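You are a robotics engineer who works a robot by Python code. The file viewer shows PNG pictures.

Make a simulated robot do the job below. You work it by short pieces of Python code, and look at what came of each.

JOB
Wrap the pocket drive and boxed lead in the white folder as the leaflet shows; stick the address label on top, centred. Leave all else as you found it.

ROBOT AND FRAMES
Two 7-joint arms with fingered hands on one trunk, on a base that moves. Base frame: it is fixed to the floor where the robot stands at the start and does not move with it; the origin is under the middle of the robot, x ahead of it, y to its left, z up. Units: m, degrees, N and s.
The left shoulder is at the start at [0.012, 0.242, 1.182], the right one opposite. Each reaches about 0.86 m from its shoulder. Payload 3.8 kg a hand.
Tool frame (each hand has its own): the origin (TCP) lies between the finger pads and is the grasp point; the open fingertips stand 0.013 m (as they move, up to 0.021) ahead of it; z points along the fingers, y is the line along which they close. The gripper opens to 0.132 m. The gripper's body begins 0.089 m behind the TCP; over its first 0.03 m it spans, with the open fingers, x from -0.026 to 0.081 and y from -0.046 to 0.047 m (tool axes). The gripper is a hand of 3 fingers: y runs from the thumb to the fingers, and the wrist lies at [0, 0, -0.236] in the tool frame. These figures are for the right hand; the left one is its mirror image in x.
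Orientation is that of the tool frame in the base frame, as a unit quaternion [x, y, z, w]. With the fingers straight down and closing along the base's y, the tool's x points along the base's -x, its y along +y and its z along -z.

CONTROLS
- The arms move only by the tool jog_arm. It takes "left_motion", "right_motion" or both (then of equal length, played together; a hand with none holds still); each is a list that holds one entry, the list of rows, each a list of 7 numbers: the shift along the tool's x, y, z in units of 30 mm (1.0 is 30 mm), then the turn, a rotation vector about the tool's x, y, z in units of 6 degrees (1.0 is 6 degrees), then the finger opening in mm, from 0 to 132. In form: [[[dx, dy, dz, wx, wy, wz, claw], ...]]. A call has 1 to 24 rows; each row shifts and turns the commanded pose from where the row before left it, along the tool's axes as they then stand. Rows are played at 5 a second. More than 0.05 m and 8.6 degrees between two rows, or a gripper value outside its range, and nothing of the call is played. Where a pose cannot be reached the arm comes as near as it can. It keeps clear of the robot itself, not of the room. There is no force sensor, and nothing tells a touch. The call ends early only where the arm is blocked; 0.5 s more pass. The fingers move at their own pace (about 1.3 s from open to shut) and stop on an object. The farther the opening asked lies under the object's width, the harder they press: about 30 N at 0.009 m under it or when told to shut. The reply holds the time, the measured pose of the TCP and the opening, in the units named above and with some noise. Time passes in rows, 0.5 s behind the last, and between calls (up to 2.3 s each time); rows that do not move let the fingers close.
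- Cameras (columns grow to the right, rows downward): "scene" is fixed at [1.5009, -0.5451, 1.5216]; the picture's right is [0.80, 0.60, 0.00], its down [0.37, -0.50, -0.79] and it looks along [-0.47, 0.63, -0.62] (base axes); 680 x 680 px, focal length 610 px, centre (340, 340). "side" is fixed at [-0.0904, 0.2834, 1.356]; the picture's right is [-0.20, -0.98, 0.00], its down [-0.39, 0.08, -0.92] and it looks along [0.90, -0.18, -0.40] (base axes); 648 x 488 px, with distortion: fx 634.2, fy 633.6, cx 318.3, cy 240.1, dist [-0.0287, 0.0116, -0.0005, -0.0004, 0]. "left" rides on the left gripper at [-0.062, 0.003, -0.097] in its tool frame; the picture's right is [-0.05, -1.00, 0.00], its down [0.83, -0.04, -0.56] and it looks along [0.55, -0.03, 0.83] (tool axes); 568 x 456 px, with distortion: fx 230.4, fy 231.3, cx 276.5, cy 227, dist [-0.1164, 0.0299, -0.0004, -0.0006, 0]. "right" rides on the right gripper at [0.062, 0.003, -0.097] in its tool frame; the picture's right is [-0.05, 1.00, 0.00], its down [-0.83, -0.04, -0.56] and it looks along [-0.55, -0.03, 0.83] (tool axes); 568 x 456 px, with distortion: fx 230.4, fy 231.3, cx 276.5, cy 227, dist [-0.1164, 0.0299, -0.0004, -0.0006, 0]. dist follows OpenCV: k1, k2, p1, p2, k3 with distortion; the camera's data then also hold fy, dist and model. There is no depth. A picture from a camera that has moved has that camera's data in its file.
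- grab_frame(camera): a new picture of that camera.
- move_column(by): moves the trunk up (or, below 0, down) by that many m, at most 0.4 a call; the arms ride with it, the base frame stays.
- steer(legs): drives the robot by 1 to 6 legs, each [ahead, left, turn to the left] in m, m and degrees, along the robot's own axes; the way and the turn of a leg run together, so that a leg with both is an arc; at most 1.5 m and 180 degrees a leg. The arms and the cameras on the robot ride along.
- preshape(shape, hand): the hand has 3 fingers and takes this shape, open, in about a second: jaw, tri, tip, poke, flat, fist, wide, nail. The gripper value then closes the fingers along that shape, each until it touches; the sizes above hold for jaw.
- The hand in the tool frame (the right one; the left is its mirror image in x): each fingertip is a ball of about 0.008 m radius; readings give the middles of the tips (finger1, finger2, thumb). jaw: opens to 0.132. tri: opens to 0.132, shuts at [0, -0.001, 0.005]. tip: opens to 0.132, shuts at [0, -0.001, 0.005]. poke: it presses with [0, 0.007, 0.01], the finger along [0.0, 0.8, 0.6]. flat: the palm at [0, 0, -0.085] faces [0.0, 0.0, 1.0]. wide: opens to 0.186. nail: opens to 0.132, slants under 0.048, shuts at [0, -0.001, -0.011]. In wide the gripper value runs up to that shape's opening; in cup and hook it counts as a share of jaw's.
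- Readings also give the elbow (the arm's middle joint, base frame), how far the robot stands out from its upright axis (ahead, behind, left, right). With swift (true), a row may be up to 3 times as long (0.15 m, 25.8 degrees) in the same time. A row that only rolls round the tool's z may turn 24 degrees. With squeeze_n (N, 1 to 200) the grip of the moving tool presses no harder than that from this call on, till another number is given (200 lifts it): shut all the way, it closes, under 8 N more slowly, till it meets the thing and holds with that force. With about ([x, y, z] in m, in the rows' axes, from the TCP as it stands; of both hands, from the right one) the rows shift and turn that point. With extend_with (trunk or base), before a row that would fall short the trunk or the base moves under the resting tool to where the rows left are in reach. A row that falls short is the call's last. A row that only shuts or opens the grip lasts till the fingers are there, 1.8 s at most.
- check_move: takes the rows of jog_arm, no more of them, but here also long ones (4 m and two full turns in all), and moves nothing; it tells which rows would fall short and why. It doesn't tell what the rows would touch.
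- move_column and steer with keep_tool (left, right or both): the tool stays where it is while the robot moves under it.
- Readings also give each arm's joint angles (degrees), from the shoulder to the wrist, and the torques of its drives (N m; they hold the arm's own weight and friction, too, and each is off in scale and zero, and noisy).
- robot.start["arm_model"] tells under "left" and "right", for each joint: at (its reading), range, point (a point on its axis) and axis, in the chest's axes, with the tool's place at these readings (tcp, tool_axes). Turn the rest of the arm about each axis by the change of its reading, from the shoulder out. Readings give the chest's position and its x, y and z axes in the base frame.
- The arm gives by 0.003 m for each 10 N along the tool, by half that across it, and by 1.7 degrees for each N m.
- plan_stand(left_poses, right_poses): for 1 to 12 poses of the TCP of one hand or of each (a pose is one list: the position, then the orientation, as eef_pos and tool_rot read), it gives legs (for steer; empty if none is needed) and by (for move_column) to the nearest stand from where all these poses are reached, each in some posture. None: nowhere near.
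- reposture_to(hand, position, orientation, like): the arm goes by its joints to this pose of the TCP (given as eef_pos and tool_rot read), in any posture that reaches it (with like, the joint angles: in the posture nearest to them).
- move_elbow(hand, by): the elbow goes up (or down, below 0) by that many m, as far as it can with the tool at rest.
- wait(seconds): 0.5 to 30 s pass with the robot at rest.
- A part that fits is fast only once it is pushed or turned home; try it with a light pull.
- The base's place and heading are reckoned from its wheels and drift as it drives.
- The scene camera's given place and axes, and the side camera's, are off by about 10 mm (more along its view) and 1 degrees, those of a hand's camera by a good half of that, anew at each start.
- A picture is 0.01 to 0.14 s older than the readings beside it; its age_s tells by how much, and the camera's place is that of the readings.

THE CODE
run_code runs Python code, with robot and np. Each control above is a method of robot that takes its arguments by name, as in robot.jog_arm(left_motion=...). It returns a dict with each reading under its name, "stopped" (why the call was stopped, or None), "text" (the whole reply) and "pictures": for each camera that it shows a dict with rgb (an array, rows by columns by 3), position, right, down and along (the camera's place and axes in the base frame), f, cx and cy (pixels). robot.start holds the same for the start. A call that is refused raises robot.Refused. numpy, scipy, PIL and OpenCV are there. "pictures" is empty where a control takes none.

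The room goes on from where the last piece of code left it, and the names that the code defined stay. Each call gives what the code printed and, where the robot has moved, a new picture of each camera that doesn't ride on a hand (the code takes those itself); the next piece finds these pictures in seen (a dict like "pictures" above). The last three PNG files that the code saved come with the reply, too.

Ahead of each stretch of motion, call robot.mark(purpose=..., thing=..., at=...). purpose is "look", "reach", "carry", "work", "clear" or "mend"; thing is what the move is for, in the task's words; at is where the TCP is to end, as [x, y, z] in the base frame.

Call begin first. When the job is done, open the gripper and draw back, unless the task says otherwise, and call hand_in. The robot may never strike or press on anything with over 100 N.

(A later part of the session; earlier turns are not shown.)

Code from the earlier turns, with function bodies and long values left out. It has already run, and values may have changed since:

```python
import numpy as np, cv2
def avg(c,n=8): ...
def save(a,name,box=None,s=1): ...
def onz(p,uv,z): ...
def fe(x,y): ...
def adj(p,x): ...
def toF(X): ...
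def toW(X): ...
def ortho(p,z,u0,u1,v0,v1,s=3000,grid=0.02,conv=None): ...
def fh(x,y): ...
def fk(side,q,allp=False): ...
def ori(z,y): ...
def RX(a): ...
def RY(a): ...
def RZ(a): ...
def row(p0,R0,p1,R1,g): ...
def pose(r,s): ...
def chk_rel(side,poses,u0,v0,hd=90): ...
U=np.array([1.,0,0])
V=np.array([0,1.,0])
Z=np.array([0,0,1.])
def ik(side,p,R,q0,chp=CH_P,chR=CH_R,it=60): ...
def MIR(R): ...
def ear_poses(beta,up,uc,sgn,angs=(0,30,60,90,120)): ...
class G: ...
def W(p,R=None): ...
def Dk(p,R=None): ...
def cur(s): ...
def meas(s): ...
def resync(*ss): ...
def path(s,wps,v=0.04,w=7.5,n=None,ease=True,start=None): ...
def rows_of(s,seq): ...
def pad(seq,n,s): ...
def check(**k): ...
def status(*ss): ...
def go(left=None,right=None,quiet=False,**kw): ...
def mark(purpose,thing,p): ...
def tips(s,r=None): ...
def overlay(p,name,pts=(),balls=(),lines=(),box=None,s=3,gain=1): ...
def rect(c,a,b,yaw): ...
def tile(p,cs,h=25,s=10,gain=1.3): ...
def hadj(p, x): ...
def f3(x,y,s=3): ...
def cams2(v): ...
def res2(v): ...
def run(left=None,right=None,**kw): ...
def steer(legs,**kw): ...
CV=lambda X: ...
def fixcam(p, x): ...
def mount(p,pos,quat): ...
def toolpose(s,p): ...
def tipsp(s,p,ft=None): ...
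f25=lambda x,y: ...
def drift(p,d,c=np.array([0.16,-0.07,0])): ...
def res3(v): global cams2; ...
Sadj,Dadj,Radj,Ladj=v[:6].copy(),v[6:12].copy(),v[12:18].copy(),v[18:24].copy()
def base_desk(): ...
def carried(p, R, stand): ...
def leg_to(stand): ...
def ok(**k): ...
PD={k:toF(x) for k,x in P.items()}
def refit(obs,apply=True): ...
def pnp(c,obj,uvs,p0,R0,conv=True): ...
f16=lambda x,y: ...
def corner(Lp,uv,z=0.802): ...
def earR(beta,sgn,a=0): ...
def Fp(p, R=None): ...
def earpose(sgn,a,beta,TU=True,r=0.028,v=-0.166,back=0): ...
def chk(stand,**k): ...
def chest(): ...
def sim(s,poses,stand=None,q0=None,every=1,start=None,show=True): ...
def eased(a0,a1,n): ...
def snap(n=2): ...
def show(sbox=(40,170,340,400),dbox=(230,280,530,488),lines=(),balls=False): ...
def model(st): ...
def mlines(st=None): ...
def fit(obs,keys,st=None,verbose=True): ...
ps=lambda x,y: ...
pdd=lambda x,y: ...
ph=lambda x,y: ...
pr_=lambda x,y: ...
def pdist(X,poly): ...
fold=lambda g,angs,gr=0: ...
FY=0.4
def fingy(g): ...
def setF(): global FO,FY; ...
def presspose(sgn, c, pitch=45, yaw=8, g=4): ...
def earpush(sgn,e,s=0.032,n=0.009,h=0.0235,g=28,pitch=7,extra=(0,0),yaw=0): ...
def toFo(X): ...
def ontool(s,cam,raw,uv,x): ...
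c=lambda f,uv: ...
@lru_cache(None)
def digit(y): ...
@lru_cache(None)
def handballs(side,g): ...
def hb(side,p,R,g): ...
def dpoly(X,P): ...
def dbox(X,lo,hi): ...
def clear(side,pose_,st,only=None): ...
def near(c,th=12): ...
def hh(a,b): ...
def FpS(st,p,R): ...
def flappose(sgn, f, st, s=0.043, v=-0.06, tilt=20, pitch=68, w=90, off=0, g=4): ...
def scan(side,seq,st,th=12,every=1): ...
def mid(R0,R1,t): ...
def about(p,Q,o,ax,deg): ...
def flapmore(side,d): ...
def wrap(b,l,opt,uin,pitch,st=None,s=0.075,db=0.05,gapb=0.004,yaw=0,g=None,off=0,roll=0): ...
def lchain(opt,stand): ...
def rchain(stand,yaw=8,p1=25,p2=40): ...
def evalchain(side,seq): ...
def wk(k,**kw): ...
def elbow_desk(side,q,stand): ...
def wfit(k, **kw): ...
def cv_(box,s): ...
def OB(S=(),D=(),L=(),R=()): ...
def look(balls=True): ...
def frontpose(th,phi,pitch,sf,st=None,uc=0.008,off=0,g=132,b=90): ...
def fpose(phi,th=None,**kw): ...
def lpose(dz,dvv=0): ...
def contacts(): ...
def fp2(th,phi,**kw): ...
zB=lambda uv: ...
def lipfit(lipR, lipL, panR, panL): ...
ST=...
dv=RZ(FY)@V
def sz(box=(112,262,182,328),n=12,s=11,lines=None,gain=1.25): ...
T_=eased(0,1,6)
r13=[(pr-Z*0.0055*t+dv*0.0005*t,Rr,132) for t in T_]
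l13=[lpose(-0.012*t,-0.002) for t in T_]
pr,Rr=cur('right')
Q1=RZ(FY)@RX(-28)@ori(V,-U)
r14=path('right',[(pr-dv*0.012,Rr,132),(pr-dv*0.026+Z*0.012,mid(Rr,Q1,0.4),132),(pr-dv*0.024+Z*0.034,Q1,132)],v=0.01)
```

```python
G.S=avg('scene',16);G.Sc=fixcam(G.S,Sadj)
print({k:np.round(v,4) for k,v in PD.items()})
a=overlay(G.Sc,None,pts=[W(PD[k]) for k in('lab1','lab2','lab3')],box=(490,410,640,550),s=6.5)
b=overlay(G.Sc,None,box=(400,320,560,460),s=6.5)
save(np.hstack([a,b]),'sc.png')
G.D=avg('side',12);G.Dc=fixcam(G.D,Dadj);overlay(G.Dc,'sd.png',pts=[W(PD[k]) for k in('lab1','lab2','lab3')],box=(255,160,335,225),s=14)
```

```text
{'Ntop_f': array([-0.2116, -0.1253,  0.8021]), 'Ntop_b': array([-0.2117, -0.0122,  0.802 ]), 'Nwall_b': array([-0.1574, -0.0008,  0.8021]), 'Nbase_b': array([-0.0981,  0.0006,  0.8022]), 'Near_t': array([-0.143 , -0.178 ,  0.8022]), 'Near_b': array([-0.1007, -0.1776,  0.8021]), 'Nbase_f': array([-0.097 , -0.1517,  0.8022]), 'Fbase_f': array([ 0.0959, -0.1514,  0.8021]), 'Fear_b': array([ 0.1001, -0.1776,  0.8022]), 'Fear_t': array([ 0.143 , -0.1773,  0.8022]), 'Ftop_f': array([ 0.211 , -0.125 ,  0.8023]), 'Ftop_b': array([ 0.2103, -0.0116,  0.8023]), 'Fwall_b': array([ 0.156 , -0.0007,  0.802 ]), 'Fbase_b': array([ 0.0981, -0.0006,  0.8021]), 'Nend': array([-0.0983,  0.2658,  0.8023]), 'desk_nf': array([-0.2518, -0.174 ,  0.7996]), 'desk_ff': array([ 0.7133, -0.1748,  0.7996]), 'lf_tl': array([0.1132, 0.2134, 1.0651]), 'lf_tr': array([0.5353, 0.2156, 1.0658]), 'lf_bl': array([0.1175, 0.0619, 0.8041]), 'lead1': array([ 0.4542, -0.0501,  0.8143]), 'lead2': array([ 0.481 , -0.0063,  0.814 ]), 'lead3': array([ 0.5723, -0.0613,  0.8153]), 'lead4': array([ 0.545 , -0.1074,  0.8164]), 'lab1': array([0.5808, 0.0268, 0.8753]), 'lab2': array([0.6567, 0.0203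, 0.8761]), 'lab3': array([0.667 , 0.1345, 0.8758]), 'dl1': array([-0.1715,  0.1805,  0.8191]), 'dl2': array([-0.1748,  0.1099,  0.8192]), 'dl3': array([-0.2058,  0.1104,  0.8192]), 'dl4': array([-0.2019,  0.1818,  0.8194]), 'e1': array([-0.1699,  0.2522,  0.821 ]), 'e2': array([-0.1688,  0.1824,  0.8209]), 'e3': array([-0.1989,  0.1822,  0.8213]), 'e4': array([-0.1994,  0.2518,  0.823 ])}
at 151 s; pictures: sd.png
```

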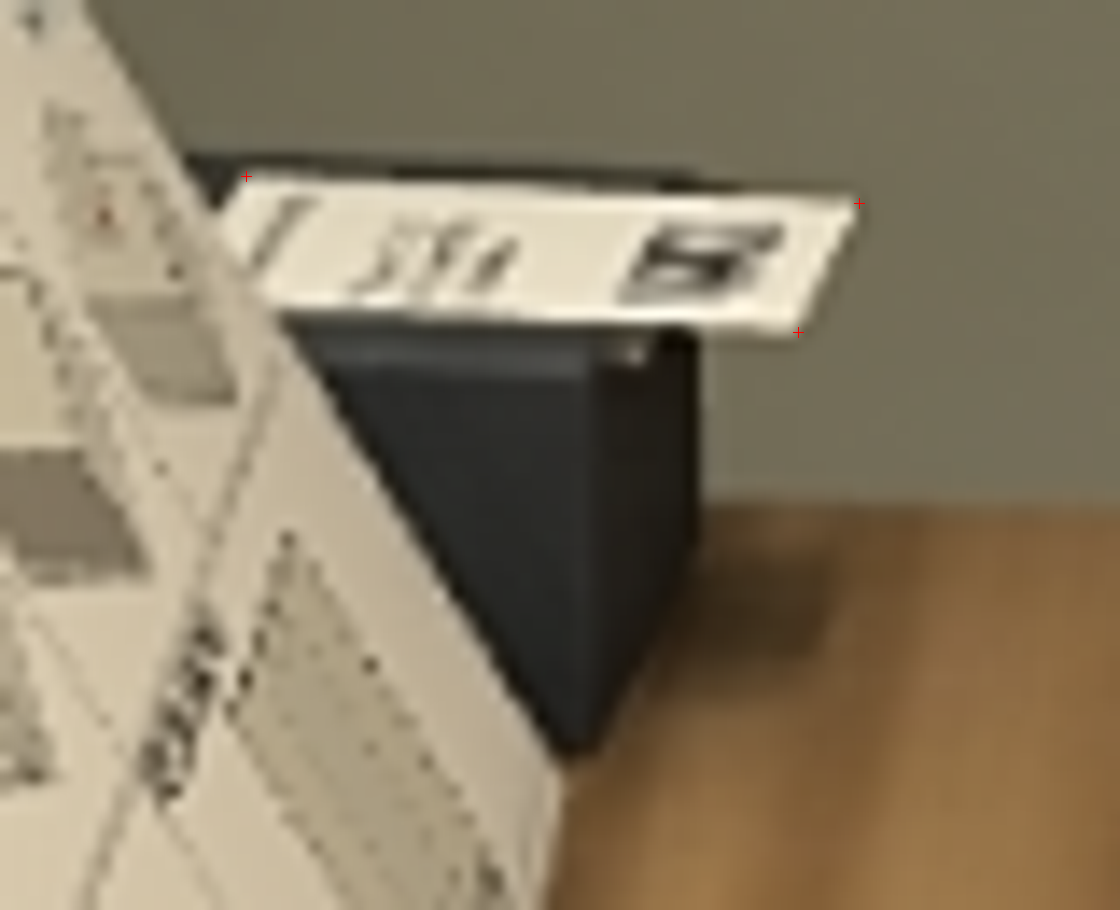

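```python
a=overlay(G.Sc,None,pts=[W(PD[k]) for k in('lab1','lab2','lab3')],box=(490,410,640,550),s=6)
b=overlay(G.Sc,None,box=(400,320,560,460),s=6)
save(np.hstack([a,b]),'sc.png')
```

```text
at 151 s; pictures: sc.png
```

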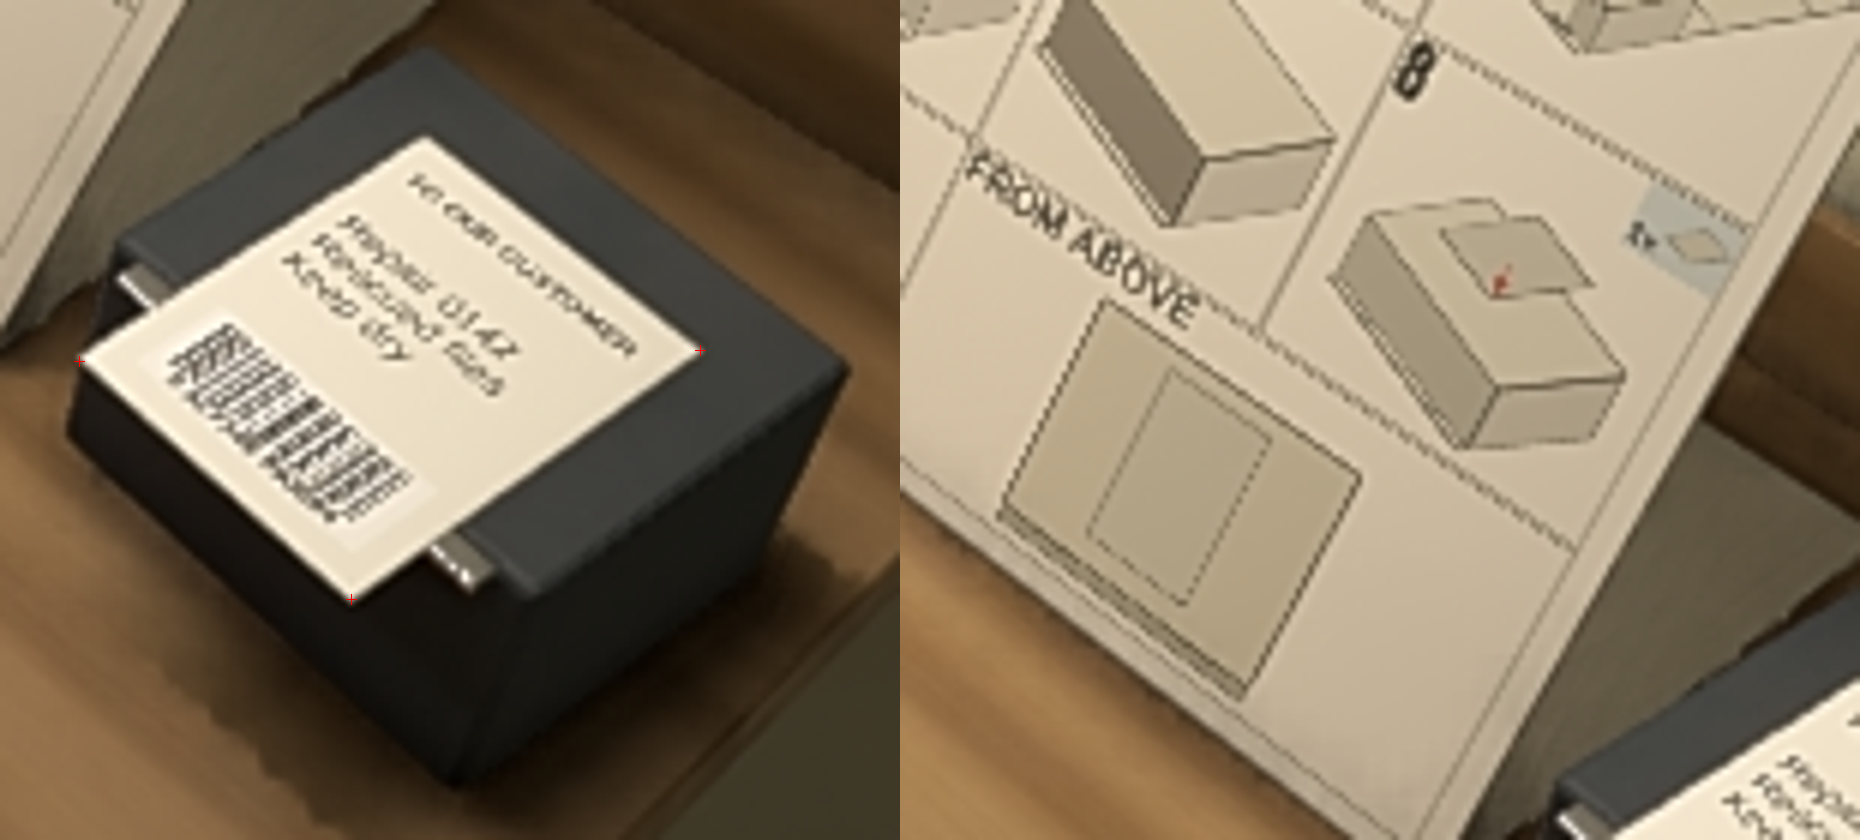

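```python
zs=cv_((490,410),6)
LAB=np.array([Dk(onz(G.Sc,zs(uv),0.8757)) for uv in[(79,359),(351,600),(701,351),(425,136)]]);print(np.round(LAB,4),np.linalg.norm(LAB-np.roll(LAB,1,0),axis=1))
lv=(LAB[2]-LAB[1]+LAB[3]-LAB[0]);lv/=np.linalg.norm(lv);LY=np.degrees(np.arctan2(-lv[0],lv[1]));LF=(LAB[0]+LAB[1])/2;print(LY,LF)
for uv,z in[((470,588),0.872),((121,272),0.872),((527,592),0.874),((118,248),0.874)]:
    print(np.round(RZ(-LY)@(Dk(onz(G.Sc,zs(uv),z))-LF),4))
ST=fit(OB(L=[('b1R',(441,136)),('b1L',(295,494)),('l1R',(688,208))],R=[('bLf',(1733,105)),('bRf',(1131,153)),('f1R',(1152,173)),('f1L',(1713,127))]),['u','v','yaw']);setF()
SD=(0.03,-0.60,88)
def labpose(up,depth=0.011,pitch=6,g=30,dz=0,back=0):
    Q=RZ(LY)@RX(-pitch)@ori(V,Z*up);return (LF+lv*depth+Z*dz-Q@[0,0,0.005+back],Q,g)
for up in(1,-1):
  for stand in[(0.03,-0.60,88),(0.08,-0.60,85),(0.05,-0.62,80)]:
    pl_=(np.array([-0.04,-0.11,0.895]),RZ(-3)@RX(-25)@ori(V,Z*up))
    seq=[(cur('right')[0]+[0.03,-0.06,0.02],cur('right')[1])]+[carried(*x[:2],stand) for x in(labpose(up,back=0.09,dz=0.01),labpose(up),labpose(up,back=0.12,dz=0.06),(pl_[0]+[0.2,-0.03,0.05],pl_[1]),pl_)]
    qs,m,e=evalchain('right',seq);print(up,stand,'%.3f'%e,m[1:].min(0).round(),qs[2].round(),qs[-1].round())
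```

```text
[[0.5806 0.0269 0.8757]
 [0.6567 0.0204 0.8757]
 [0.6672 0.1347 0.8757]
 [0.5907 0.1417 0.8757]] [0.1152 0.0764 0.1148 0.0768]
-5.15973876486301 [0.6187 0.0237 0.8757]
[ 0.0491  0.0257 -0.0037]
[-0.052   0.0286 -0.0037]
[ 0.0571  0.0332 -0.0017]
[-0.0564  0.0318 -0.0017]
{'u': -0.1877, 'v': 0.0119, 'yaw': -1.4} rms 1.35 [-0.4  0.4 -1.  -2.3 -1.2 -2.6  1.9 -0.9 -0.9  1.7  0.4 -0.8  0.7 -1.3]
1 (0.03, -0.6, 88) 0.000 [87. 30. 77. 11. 70. 19.  0.] [ 43.  65. -67.  53. -94. -29. 172.] [ 54.   7. -70.  97. -19. -95.  82.]
1 (0.08, -0.6, 85) 0.000 [77. 17. 81. 18. 70. 18.  8.] [ 36.  56. -43.  61. -94. -17. 164.] [ 53.  -6. -66.  84. -25. -90.  78.]
1 (0.05, -0.62, 80) 0.001 [96. 22. 63. 21. 68. 24.  0.] [ 59.  49. -84.  37. -96. -29. 172.] [ 67.  -1. -78.  84.  -8. -89.  90.]
-1 (0.03, -0.6, 88) 0.000 [99. 34. 48. 10. 88. 16. 93.] [ 56.  66. -97.  53. -76. -40.   8.] [ 71.  11. -84.  97.  -2. -99. -79.]
-1 (0.08, -0.6, 85) 0.000 [96. 22. 45. 17. 99. 14. 93.] [ 61.  63. -98.  61. -65. -40.  -7.] [ 74.  -1. -85.  84.   0. -95. -79.]
-1 (0.05, -0.62, 80) 0.000 [93. 24. 48. 21. 80. 24. 93.] [ 64.  49. -99.  36. -84. -34.  16.] [ 77.   1. -87.  84.   3. -89. -79.]
at 151 s; pictures: none, as the robot has not moved
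```

```python
SD=(0.05,-0.60,87)
pl,Rl=cur('left');pr,Rr=cur('right');gL=G.g['left']
DR=np.array([0.155,0.0,0])
l15=[(pl+DR*t,Rl,gL) for t in eased(0,1,13)]
hl=(np.array([-0.10,-0.075,0.955]),RZ(45)@RY(42)@ori(U,V))   # over the parcel's left, camera up
print(hl[1].round(2),Rl.round(2))
chl=carried(*hl,SD);print(chl[0])
l15+=path('left',[(pl+DR+[-0.003,0.004,0.025],Rl,gL+4),(pl+DR+[-0.03,0.006,0.07],mid(Rl,chl[1],0.4),45),(*chl,4)],v=0.025,start=l15[-1])
pre=labpose(-1,back=0.10,dz=0.012,g=34);cpre=carried(*pre[:2],SD);print(cpre[0])
r15=path('right',[(pr+[0.035,-0.045,0.015],mid(Rr,cpre[1],0.08),125),(pr+[0.24,-0.17,0.03],mid(Rr,cpre[1],0.55),70),(*cpre,34)],n=len(l15))
print(len(l15));sts=[dict(ST,u=ST['u']+min(x[0][0]-pl[0],DR[0]) if i<13 else ST['u']+DR[0]) for i,x in enumerate(l15)]
scan('right',r15,sts,30,every=2);scan('left',l15[13:],sts[-1],12);print([hh(a,b)[0] for a,b in zip(l15,r15)])
_=sim('left',l15,every=3);_=sim('right',r15+[carried(*labpose(-1)[:2],SD)],every=3)
print(ok(left=l15,right=r15))
leg=leg_to(SD);print(leg);u0,v0,h0=base_desk()
for t in np.linspace(0,1,7):
    a=np.radians(leg[2])*t+1e-9;d=np.array([[np.sin(a),-(1-np.cos(a))],[1-np.cos(a),np.sin(a)]])/a@(np.array(leg[:2])*t)
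    b=np.array([u0,v0,0])+RZ(h0)@[d[0],d[1],0];M=RZ(np.degrees(a))
    o=[]
    for s,x,g in(('left',chl,4),('right',cpre,34)):
        p=b+M@(x[0]-[u0,v0,0]);o.append((np.round(p,2),near(clear(s,(p,M@x[1],g),sts[-1]),40)))
    print(np.round(b,2),o)
```

```text
[[-0.47 -0.71  0.53]
 [-0.47  0.71  0.53]
 [-0.74  0.   -0.67]] [[-0.36 -0.07  0.93]
 [-0.12  0.99  0.03]
 [-0.92 -0.1  -0.37]]
[-0.2114  0.0136  0.955 ]
[ 0.2837 -0.4957  0.8987]
22
r 0 {'l': (24.9, 'f-Dtip'), 'f': (24.9, 'f-Dtip')}
l 0 {'wL': (11.3, 'f-M'), 'fL': (2.9, 'thDtip'), 'b': (3.2, 'f-Dtip'), 'l': (2.9, 'thDtip')}
l 1 {'b': (7.2, 'f-Dtip'), 'l': (7.2, 'f-Dtip')}
[59, 71, 84, 98, 112, 128, 146, 166, 189, 217, 249, 282, 315, 352, 387, 430, 465, 502, 542, 579, 610, 637]
l 0 [  43   72  -74  116  -42  -21 -154] 
l 3 [  51   68  -80  113  -40  -23 -152] 
l 6 [  60   62  -86  106  -37  -24 -151] 
l 9 [  66   55  -90   99  -35  -24 -148] 
l 12 [  70   52  -93   95  -35  -24 -144] 
l 15 [  83   57 -103  102  -25  -24 -146] 
l 18 [ 106   65 -123  113  -11  -16 -150] 
l 21 [ 116   70 -135  116  -12  -10 -150] 
r 0 [  75   48 -100  125  -12  -49    4] 
r 3 [  76   56 -102  131  -12  -51   -1] 
r 6 [  78   65 -105  134  -13  -53  -11] 
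r 9 [  76   76 -107  130  -19  -52  -22] 
r 12 [  70   84 -105  121  -32  -49  -26] 
r 15 [  62   86 -101  109  -46  -47  -23] 
r 18 [  58   85 -100   97  -57  -48  -17] 
r 21 [ 54  83 -98  86 -65 -49 -12] 
True
[0.11184219182191053, -0.5598602249886995, 46.26200211153093]
[-0.49 -0.46  0.  ] [(array([-0.21,  0.01,  0.96]), {}), (array([ 0.28, -0.5 ,  0.9 ]), {})]
[-0.41 -0.51  0.  ] [(array([-0.2 , -0.01,  0.96]), {}), (array([ 0.36, -0.45,  0.9 ]), {})]
[-0.32 -0.55  0.  ] [(array([-0.18, -0.03,  0.96]), {}), (array([ 0.43, -0.38,  0.9 ]), {})]
[-0.23 -0.58  0.  ] [(array([-0.16, -0.04,  0.96]), {}), (array([ 0.49, -0.32,  0.9 ]), {})]
[-0.14 -0.6   0.  ] [(array([-0.14, -0.06,  0.96]), {}), (array([ 0.54, -0.24,  0.9 ]), {})]
[-0.04 -0.61  0.  ] [(array([-0.12, -0.07,  0.96]), {}), (array([ 0.58, -0.16,  0.9 ]), {})]
[ 0.05 -0.6   0.  ] [(array([-0.1 , -0.07,  0.96]), {}), (array([ 0.61, -0.07,  0.9 ]), {})]
at 151 s; pictures: scene, side
```

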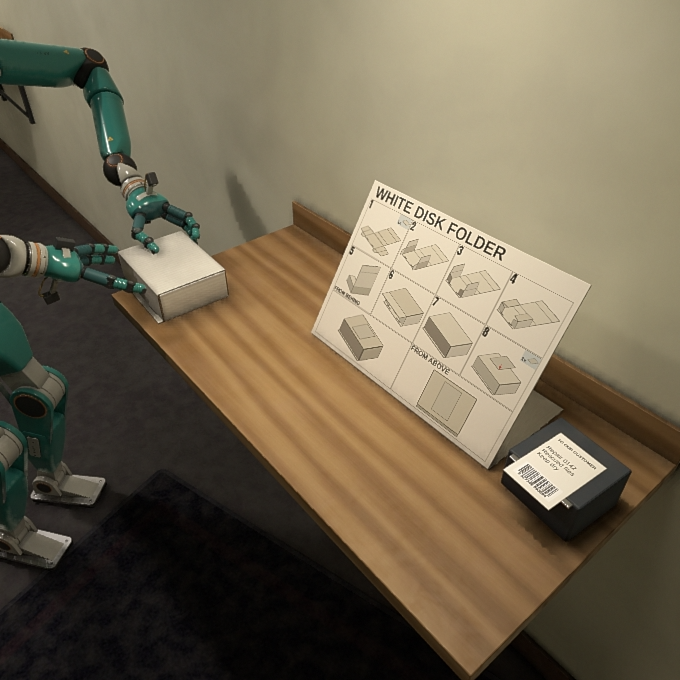

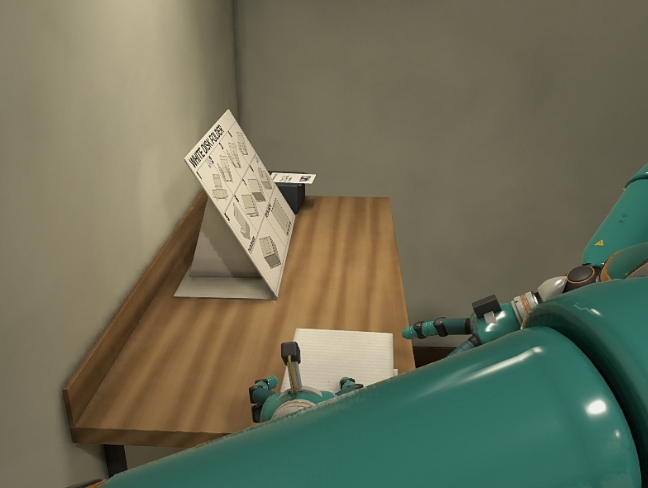

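```python
mark('carry','closed folder',pl+DR)
run(left=l15,right=r15)
ST['u']+=DR[0];setF();SB,DB=(110,200,410,430),(180,200,480,488);look()
```

```text
left at [-0.2117  0.0129  0.9579] err mm [-0.3 -0.7  2.9] deg [-0.2  0.   0. ] gap 0.0046 q [116.1, 71.1, -133.9, 116.8, -2.9, -9.3, -159.7] tq [12.68, 0.89, 5.61, -1.33, -0.03, -0.41, -0.05]
right at [ 0.2824 -0.4977  0.9018] err mm [-1.3 -2.   3.1] deg [ 0.2  0.3 -0. ] gap 0.0333 q [68.9, 81.6, -119.1, 87.1, -60.2, -56.1, -7.7] tq [10.21, 9.31, 2.56, -1.16, 0.15, -1.07, -0.03]
at 157 s; pictures: scene, side, hands.png, sc.png, sd.png
```

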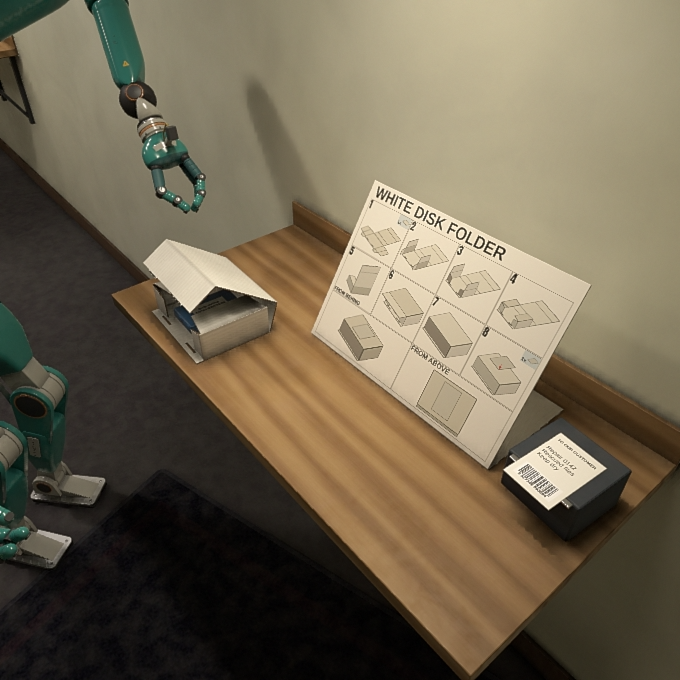

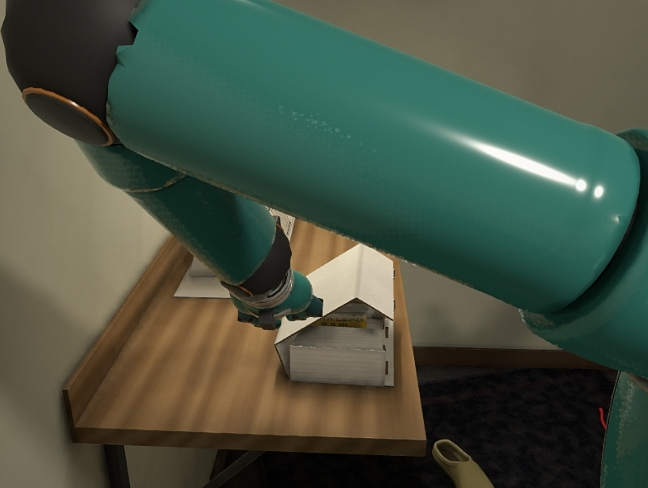

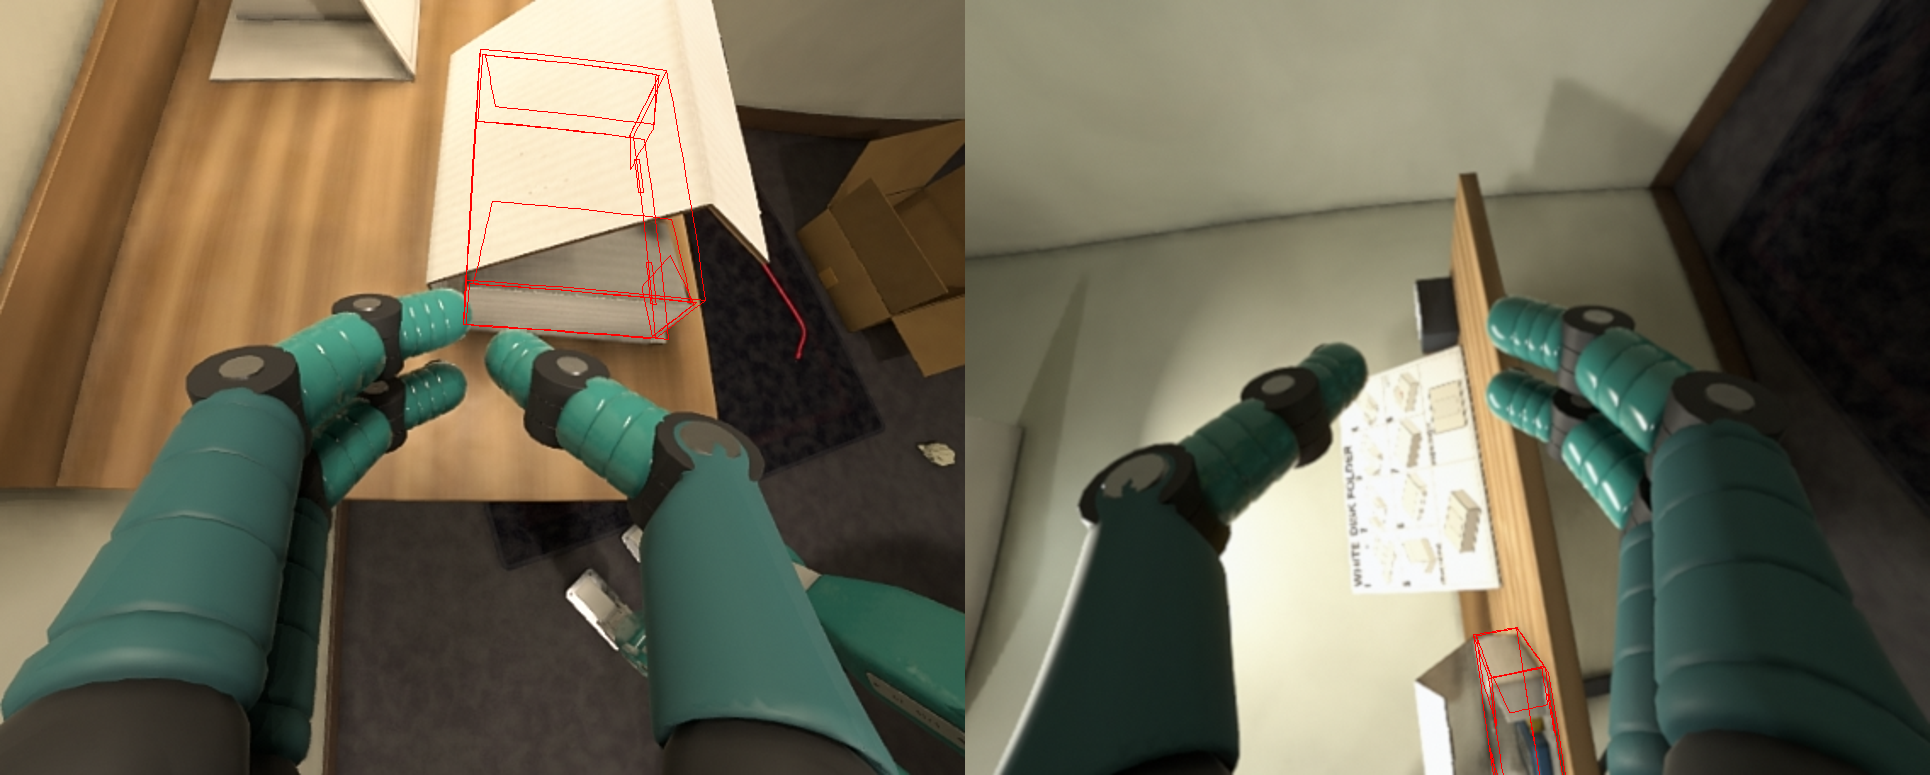

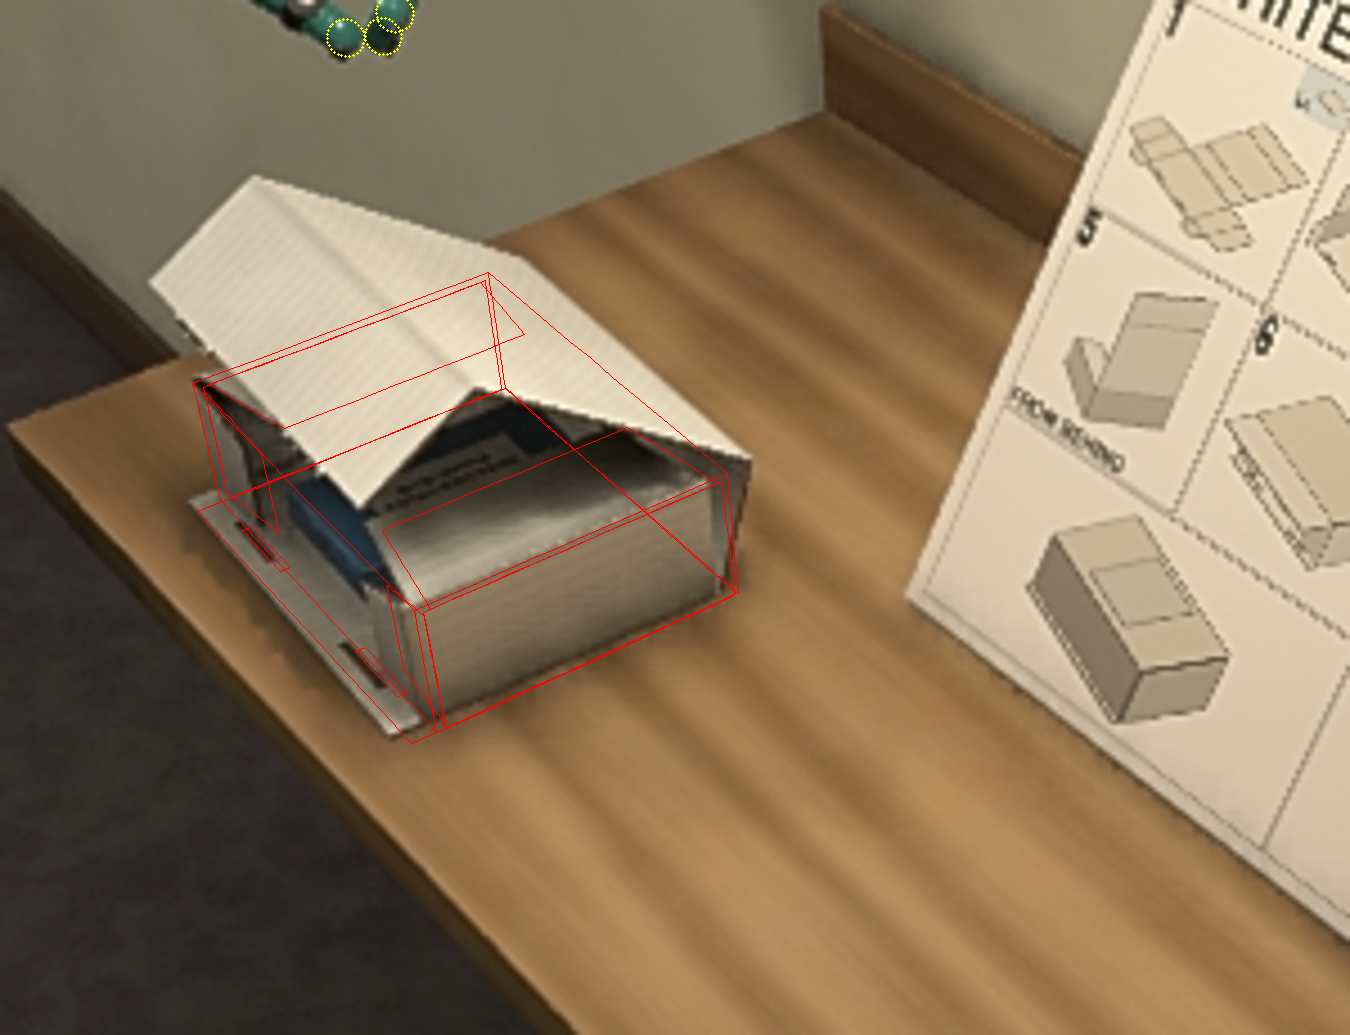

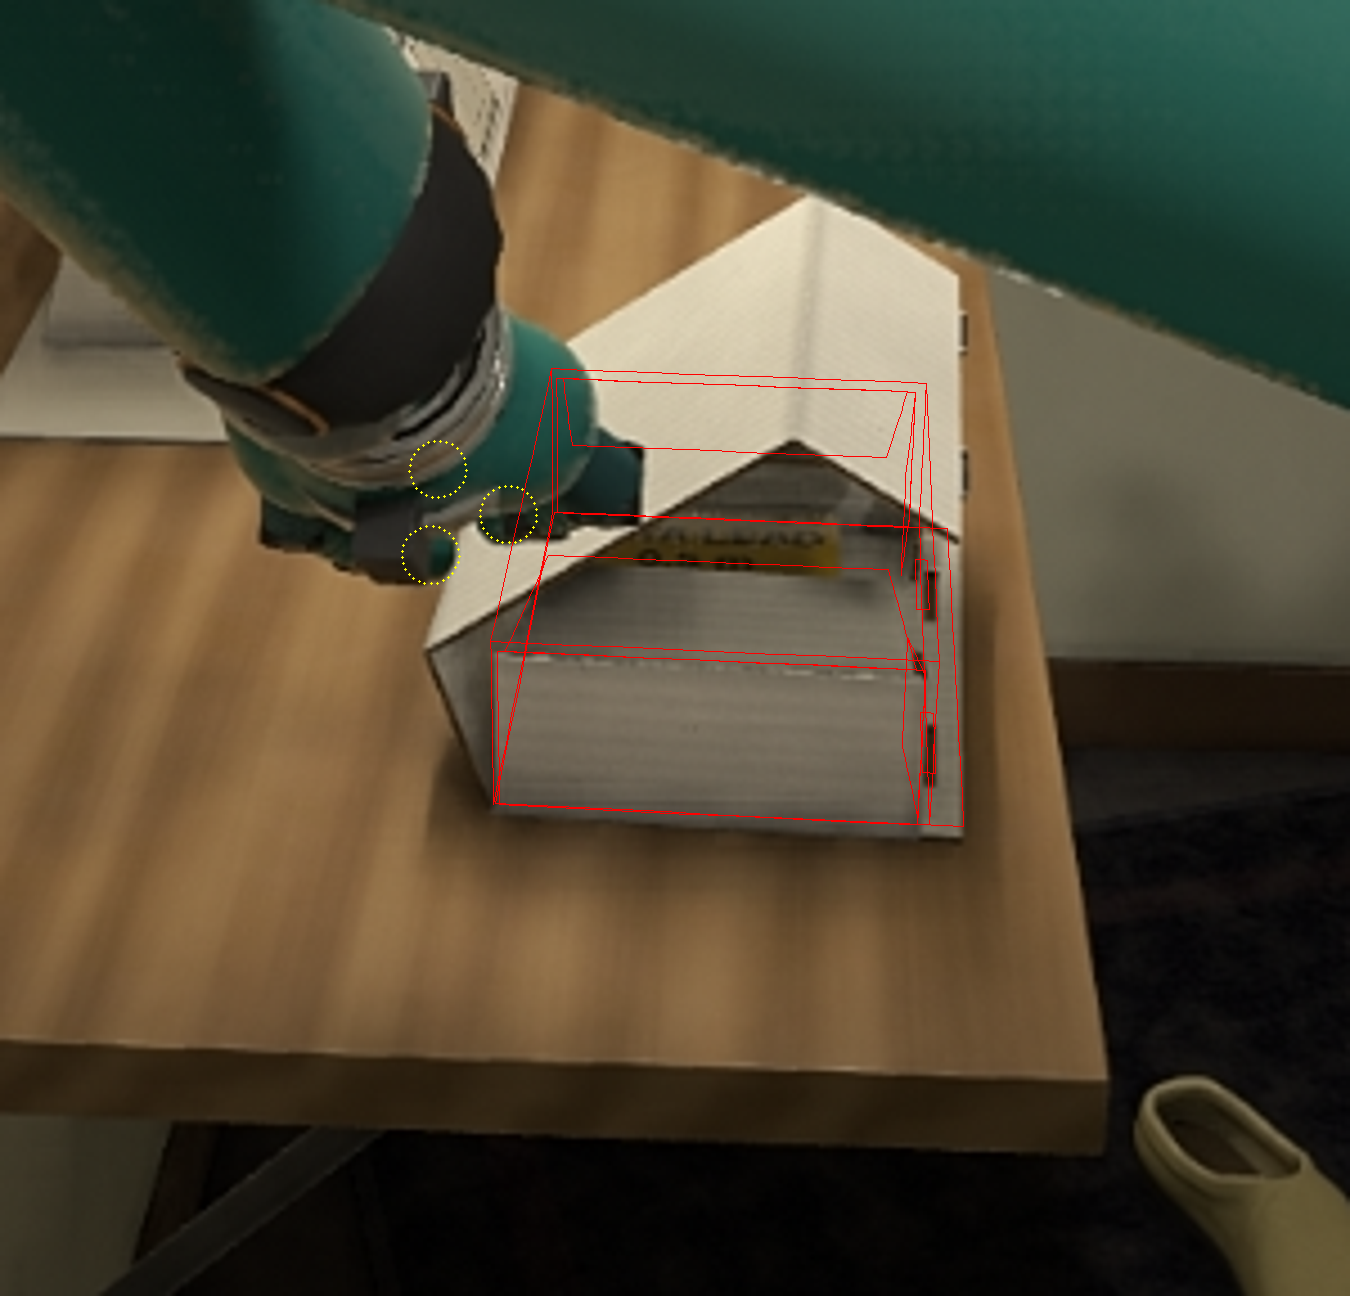

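```python
ST=fit(OB(S=[('f1R',(359,505)),('f1L',(150,283)),('l1R',(478,390)),('l1L',(254,177)),('b1R',(751,459)),('b1L',(520,258)),('bRf',(393,736)),('bLf',(189,500)),('b0R',(722,593))],D=[('b1L',(427,652)),('l1L',(795,440)),('f1L',(961,541)),('f1R',(958,276)),('bLf',(962,838)),('b0L',(495,812))],L=[('b1L',(428,286)),('l1L',(711,206)),('f1L',(769,263)),('b1R',(451,54)),('bLf',(666,341))]),['u','v','yaw','b','l','f'],st=dict(ST,b=73,l=76,f=68))
setF();show(sbox=SB,dbox=DB,lines=mlines())
```

```text
{'u': -0.0361, 'v': 0.0102, 'yaw': -2.6, 'b': 70.4, 'l': 73.6, 'f': 67.5} rms 1.26 [ 1.7  1.1  0.7  0.3  1.  -0.3  0.9 -0.1  1.7  0.6  1.5  0.6  0.4  0.6  0.6  0.9  0.8 -0.  -0.8  0.1 -0.8 -0.5 -0.  -0.3 -0.6 -0.1  0.3 -0.1 -0.8 -0.5 -0.1
 -0.6  2.1  1.   2.6  3.   3.1  0.1  1.7  3.4]
at 157 s; pictures: hands.png, sc.png, sd.png
```

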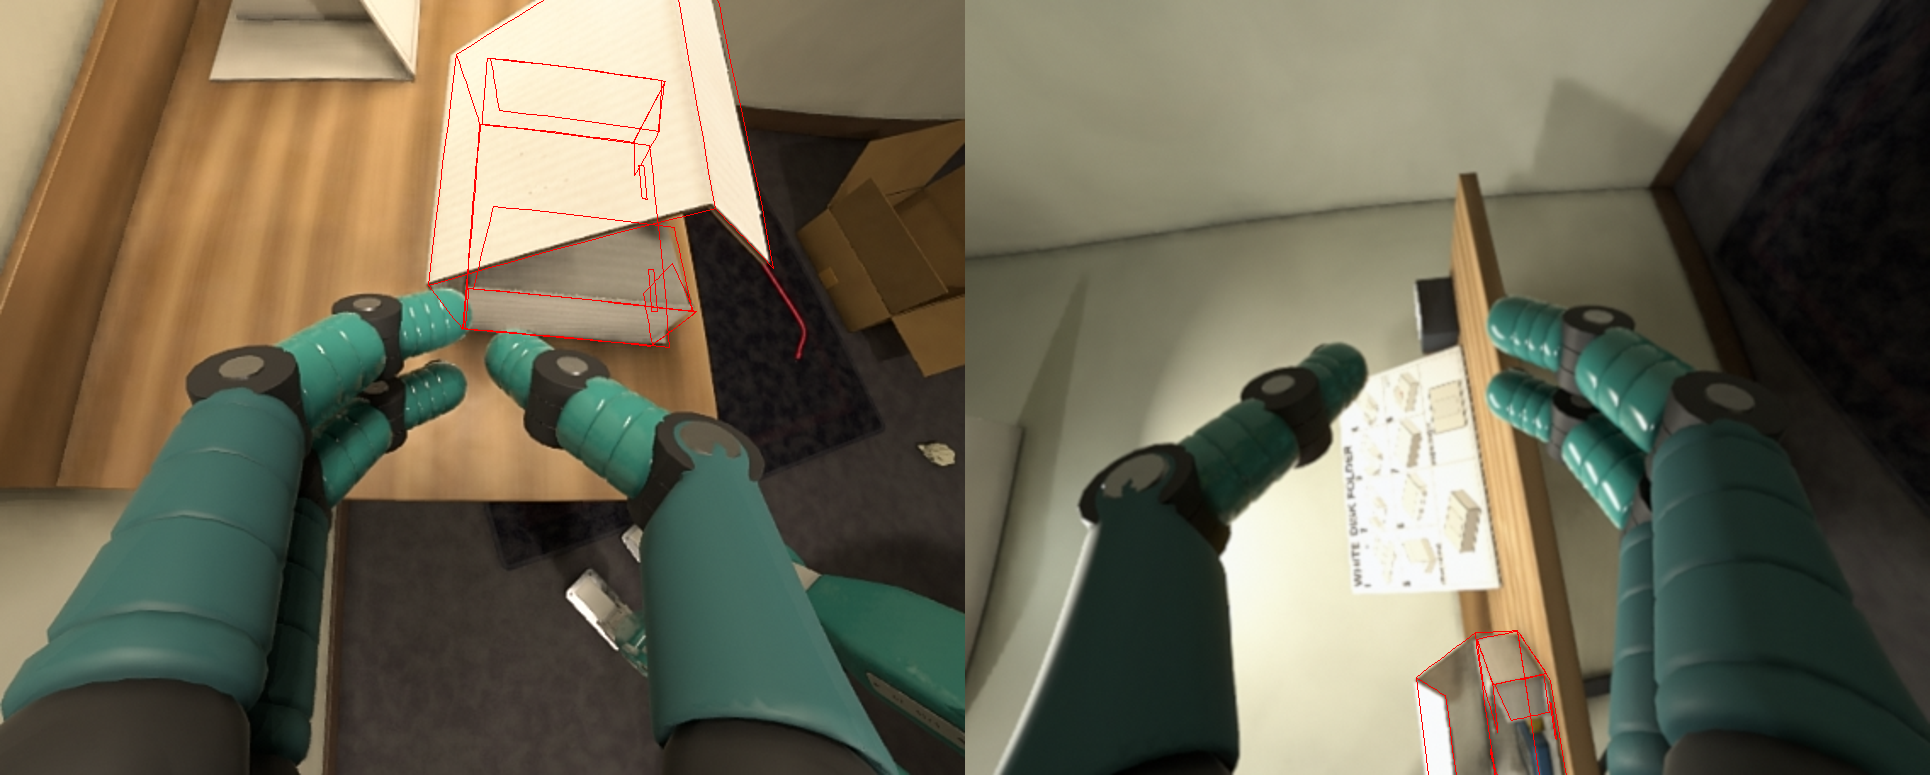

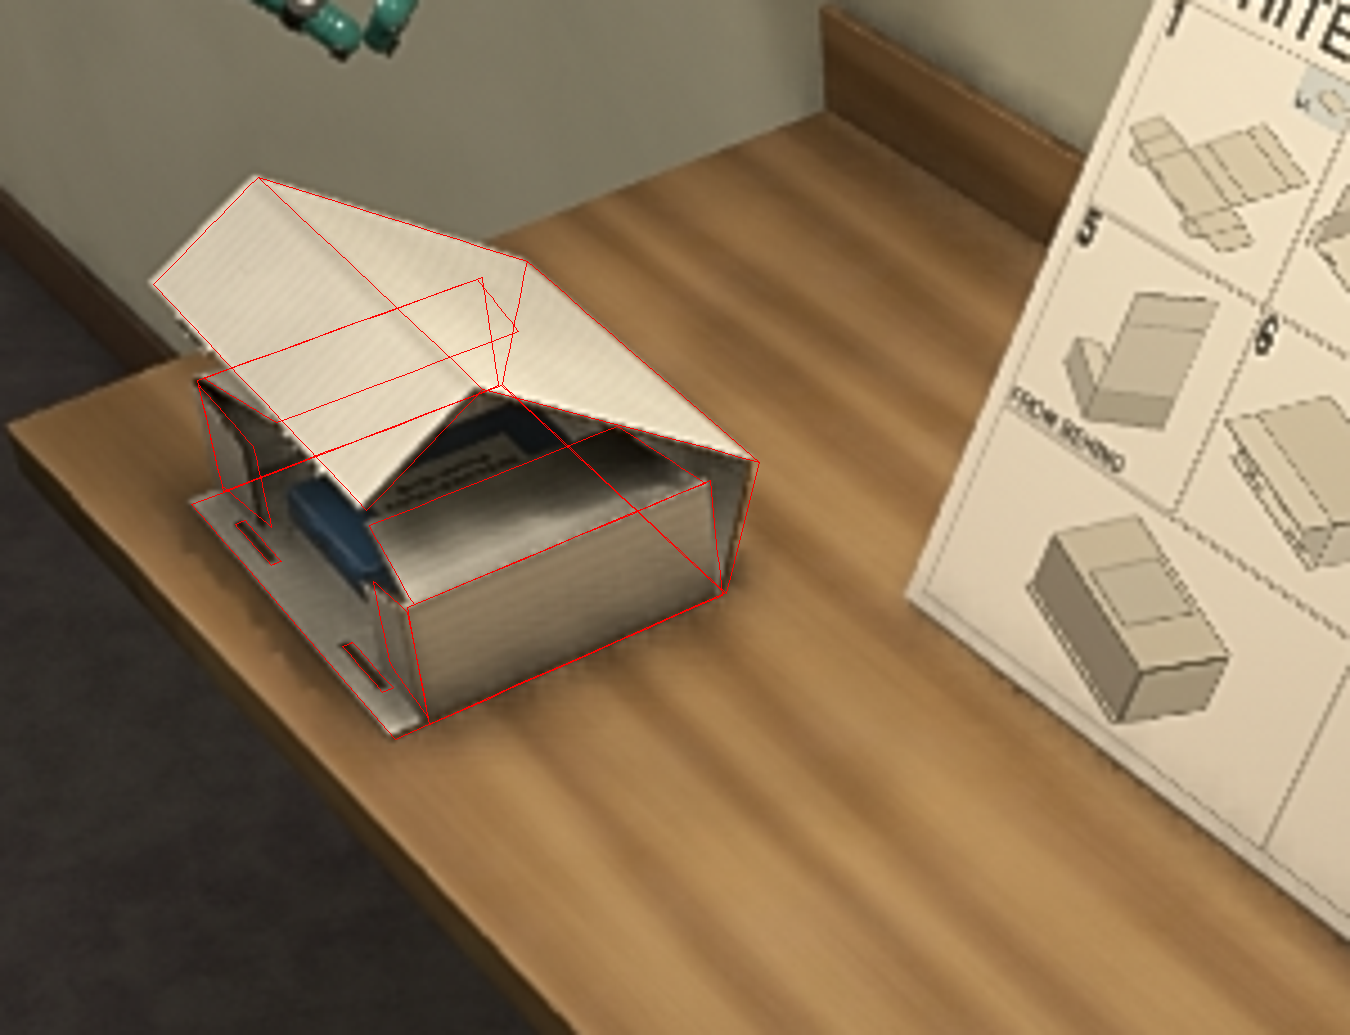

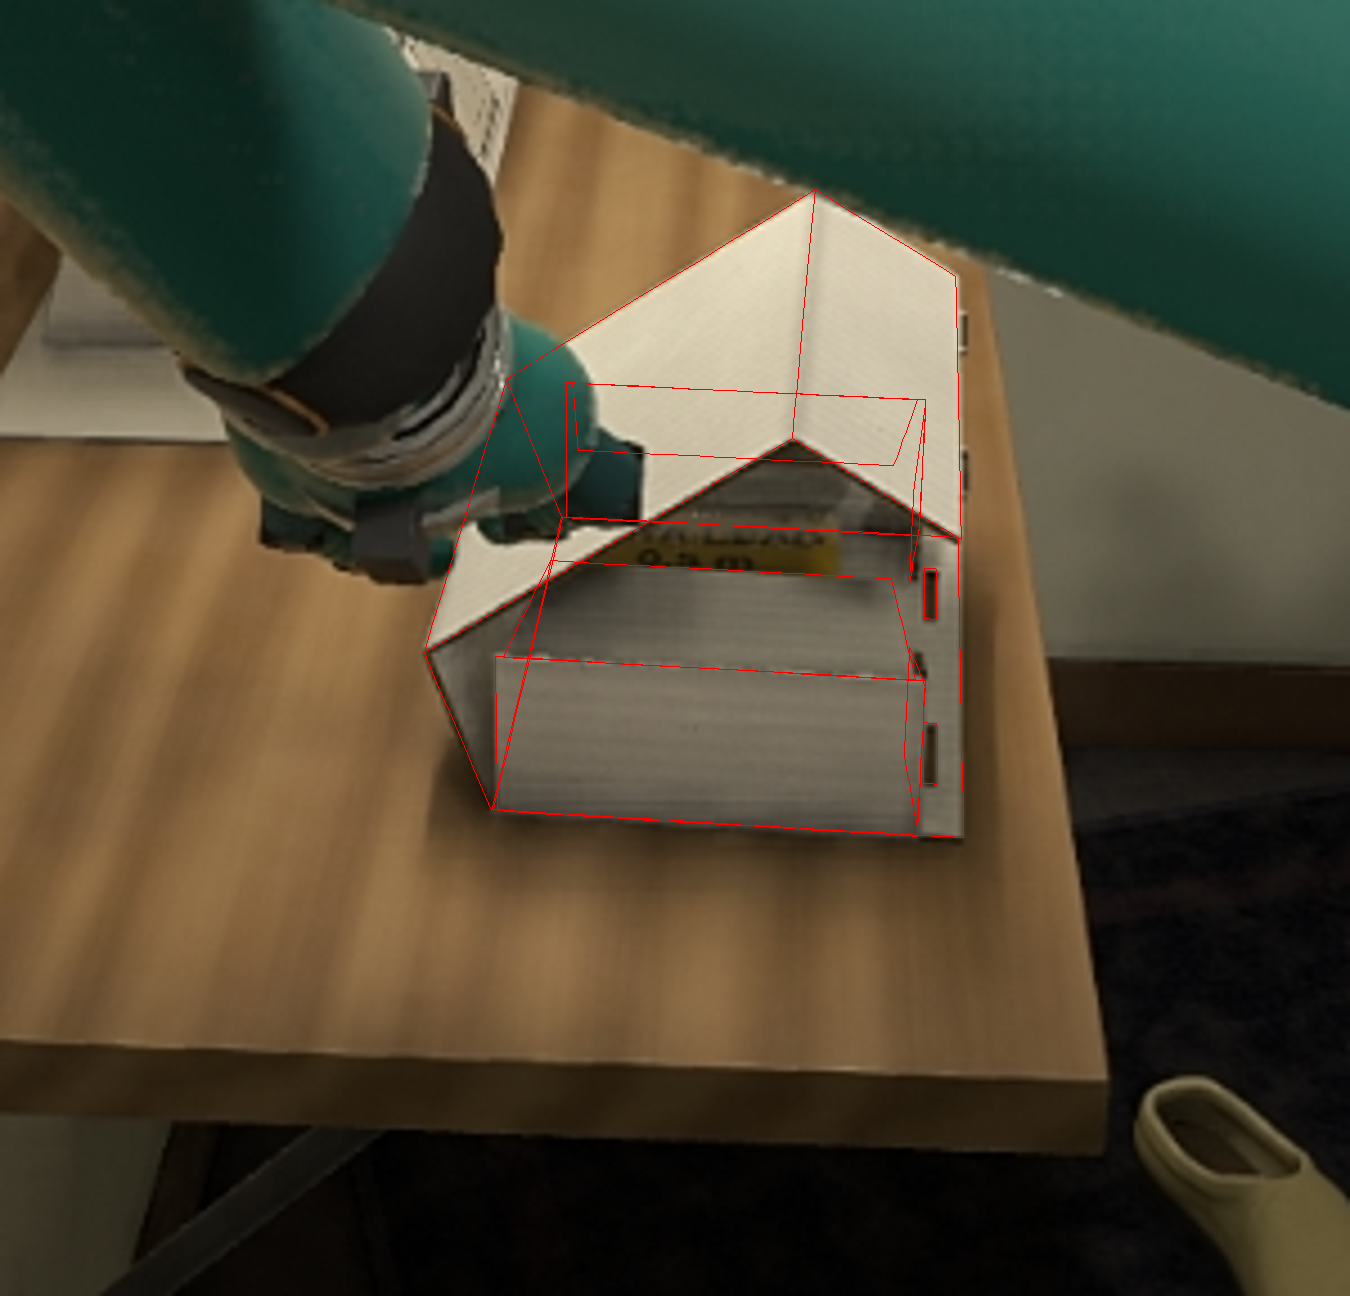

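```python
dv=RZ(FY)@V;du=RZ(FY)@U
def wk2(b,l,**kw): return wfit((b,l,-0.04,22,0),s=0.078,**kw)
a=wk2(70.4,73.6,extra=0.008,gapb=0.008)
pl,Rl=cur('left');pr,Rr=cur('right')
l16=path('left',[(a[0]+[-0.04,0.008,0.028],mid(Rl,a[1],0.65),70),a],v=0.022)
T_=eased(0,1,9);n0=len(l16)
l16+=[wk2(70.4+19.6*t,73.6+14.2*t,extra=0.008*max(0,1-t*5),gapb=0.008*(1-t)-0.001*t) for t in T_]
sts=[ST]*n0+[dict(ST,b=70.4+19.6*t,l=73.6+13*t) for t in T_]
def fp3(th,phi,off=0): return frontpose(th,phi,np.interp(phi,[244,270],[14,2]),np.interp(phi,[244,270],[0.036,0.034]),uc=0.004,off=off)
f1=fp3(176.6,244.1,off=0.012)
r16=path('right',[(f1[0]+[0.10,-0.13,0.035],mid(Rr,f1[1],0.6),100),(f1[0]+[0.012,-0.04,0.006],mid(Rr,f1[1],0.96),132),f1],n=len(l16)+1)
l16=pad(l16,len(r16),'left');sts+=[sts[-1]]
print(len(l16));scan('left',l16,sts,8,every=2);scan('right',r16,sts,25);print([hh(x,y)[0] for x,y in zip(l16,r16)])
_=sim('left',l16,every=3);_=sim('right',r16+[fp3(177.5,270)],every=3)
print(ok(left=l16,right=r16))
```

```text
19
l 6 {'b': (7.3, 'f-Dtip'), 'l': (7.3, 'f-Dtip')}
l 8 {'b': (6.0, 'f-M'), 'l': (7.0, 'f-M')}
l 10 {'b': (5.9, 'f-Dtip'), 'l': (1.7, 'thDtip')}
l 12 {'b': (4.3, 'f-Dtip'), 'l': (-0.7, 'thDtip')}
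l 14 {'b': (2.3, 'f-Dtip'), 'l': (-1.2, 'thDtip')}
l 16 {'fL': (5.8, 'thDtip'), 'b': (0.9, 'f-Dtip'), 'l': (-1.5, 'thDtip')}
l 18 {'fL': (2.9, 'thDtip'), 'b': (0.2, 'f-Dtip'), 'l': (-1.7, 'thDtip')}
r 18 {'f': (11.0, 'thDtip')}
[616, 594, 566, 534, 497, 450, 403, 359, 317, 279, 243, 213, 188, 165, 144, 126, 109, 91, 77]
l 0 [ 112   71 -130  115   -5   -9 -156] 
l 3 [  91   70 -108  106  -12   -7 -143] 
l 6 [  69   61  -85   95  -18   -7 -130] 
l 9 [  63   56  -78   92  -22   -8 -127] 
l 12 [  65   55  -82   93  -30  -11 -131] 
l 15 [  67   53  -87   93  -37  -15 -134] 
l 18 [  69   53  -90   93  -40  -17 -134] 
r 0 [  68   82 -118   90  -60  -55   -9] 
r 3 [  69   84 -113  101  -56  -50  -10] 
r 6 [  68   84 -107  111  -50  -44   -8] 
r 9 [  65   79 -100  116  -47  -36    2] 
r 12 [ 58  72 -90 113 -54 -27  21] 
r 15 [ 50  64 -80 106 -70 -19  43] 
r 18 [ 50  55 -77  99 -75 -16  50] 
True
at 157 s; pictures: scene, side
```

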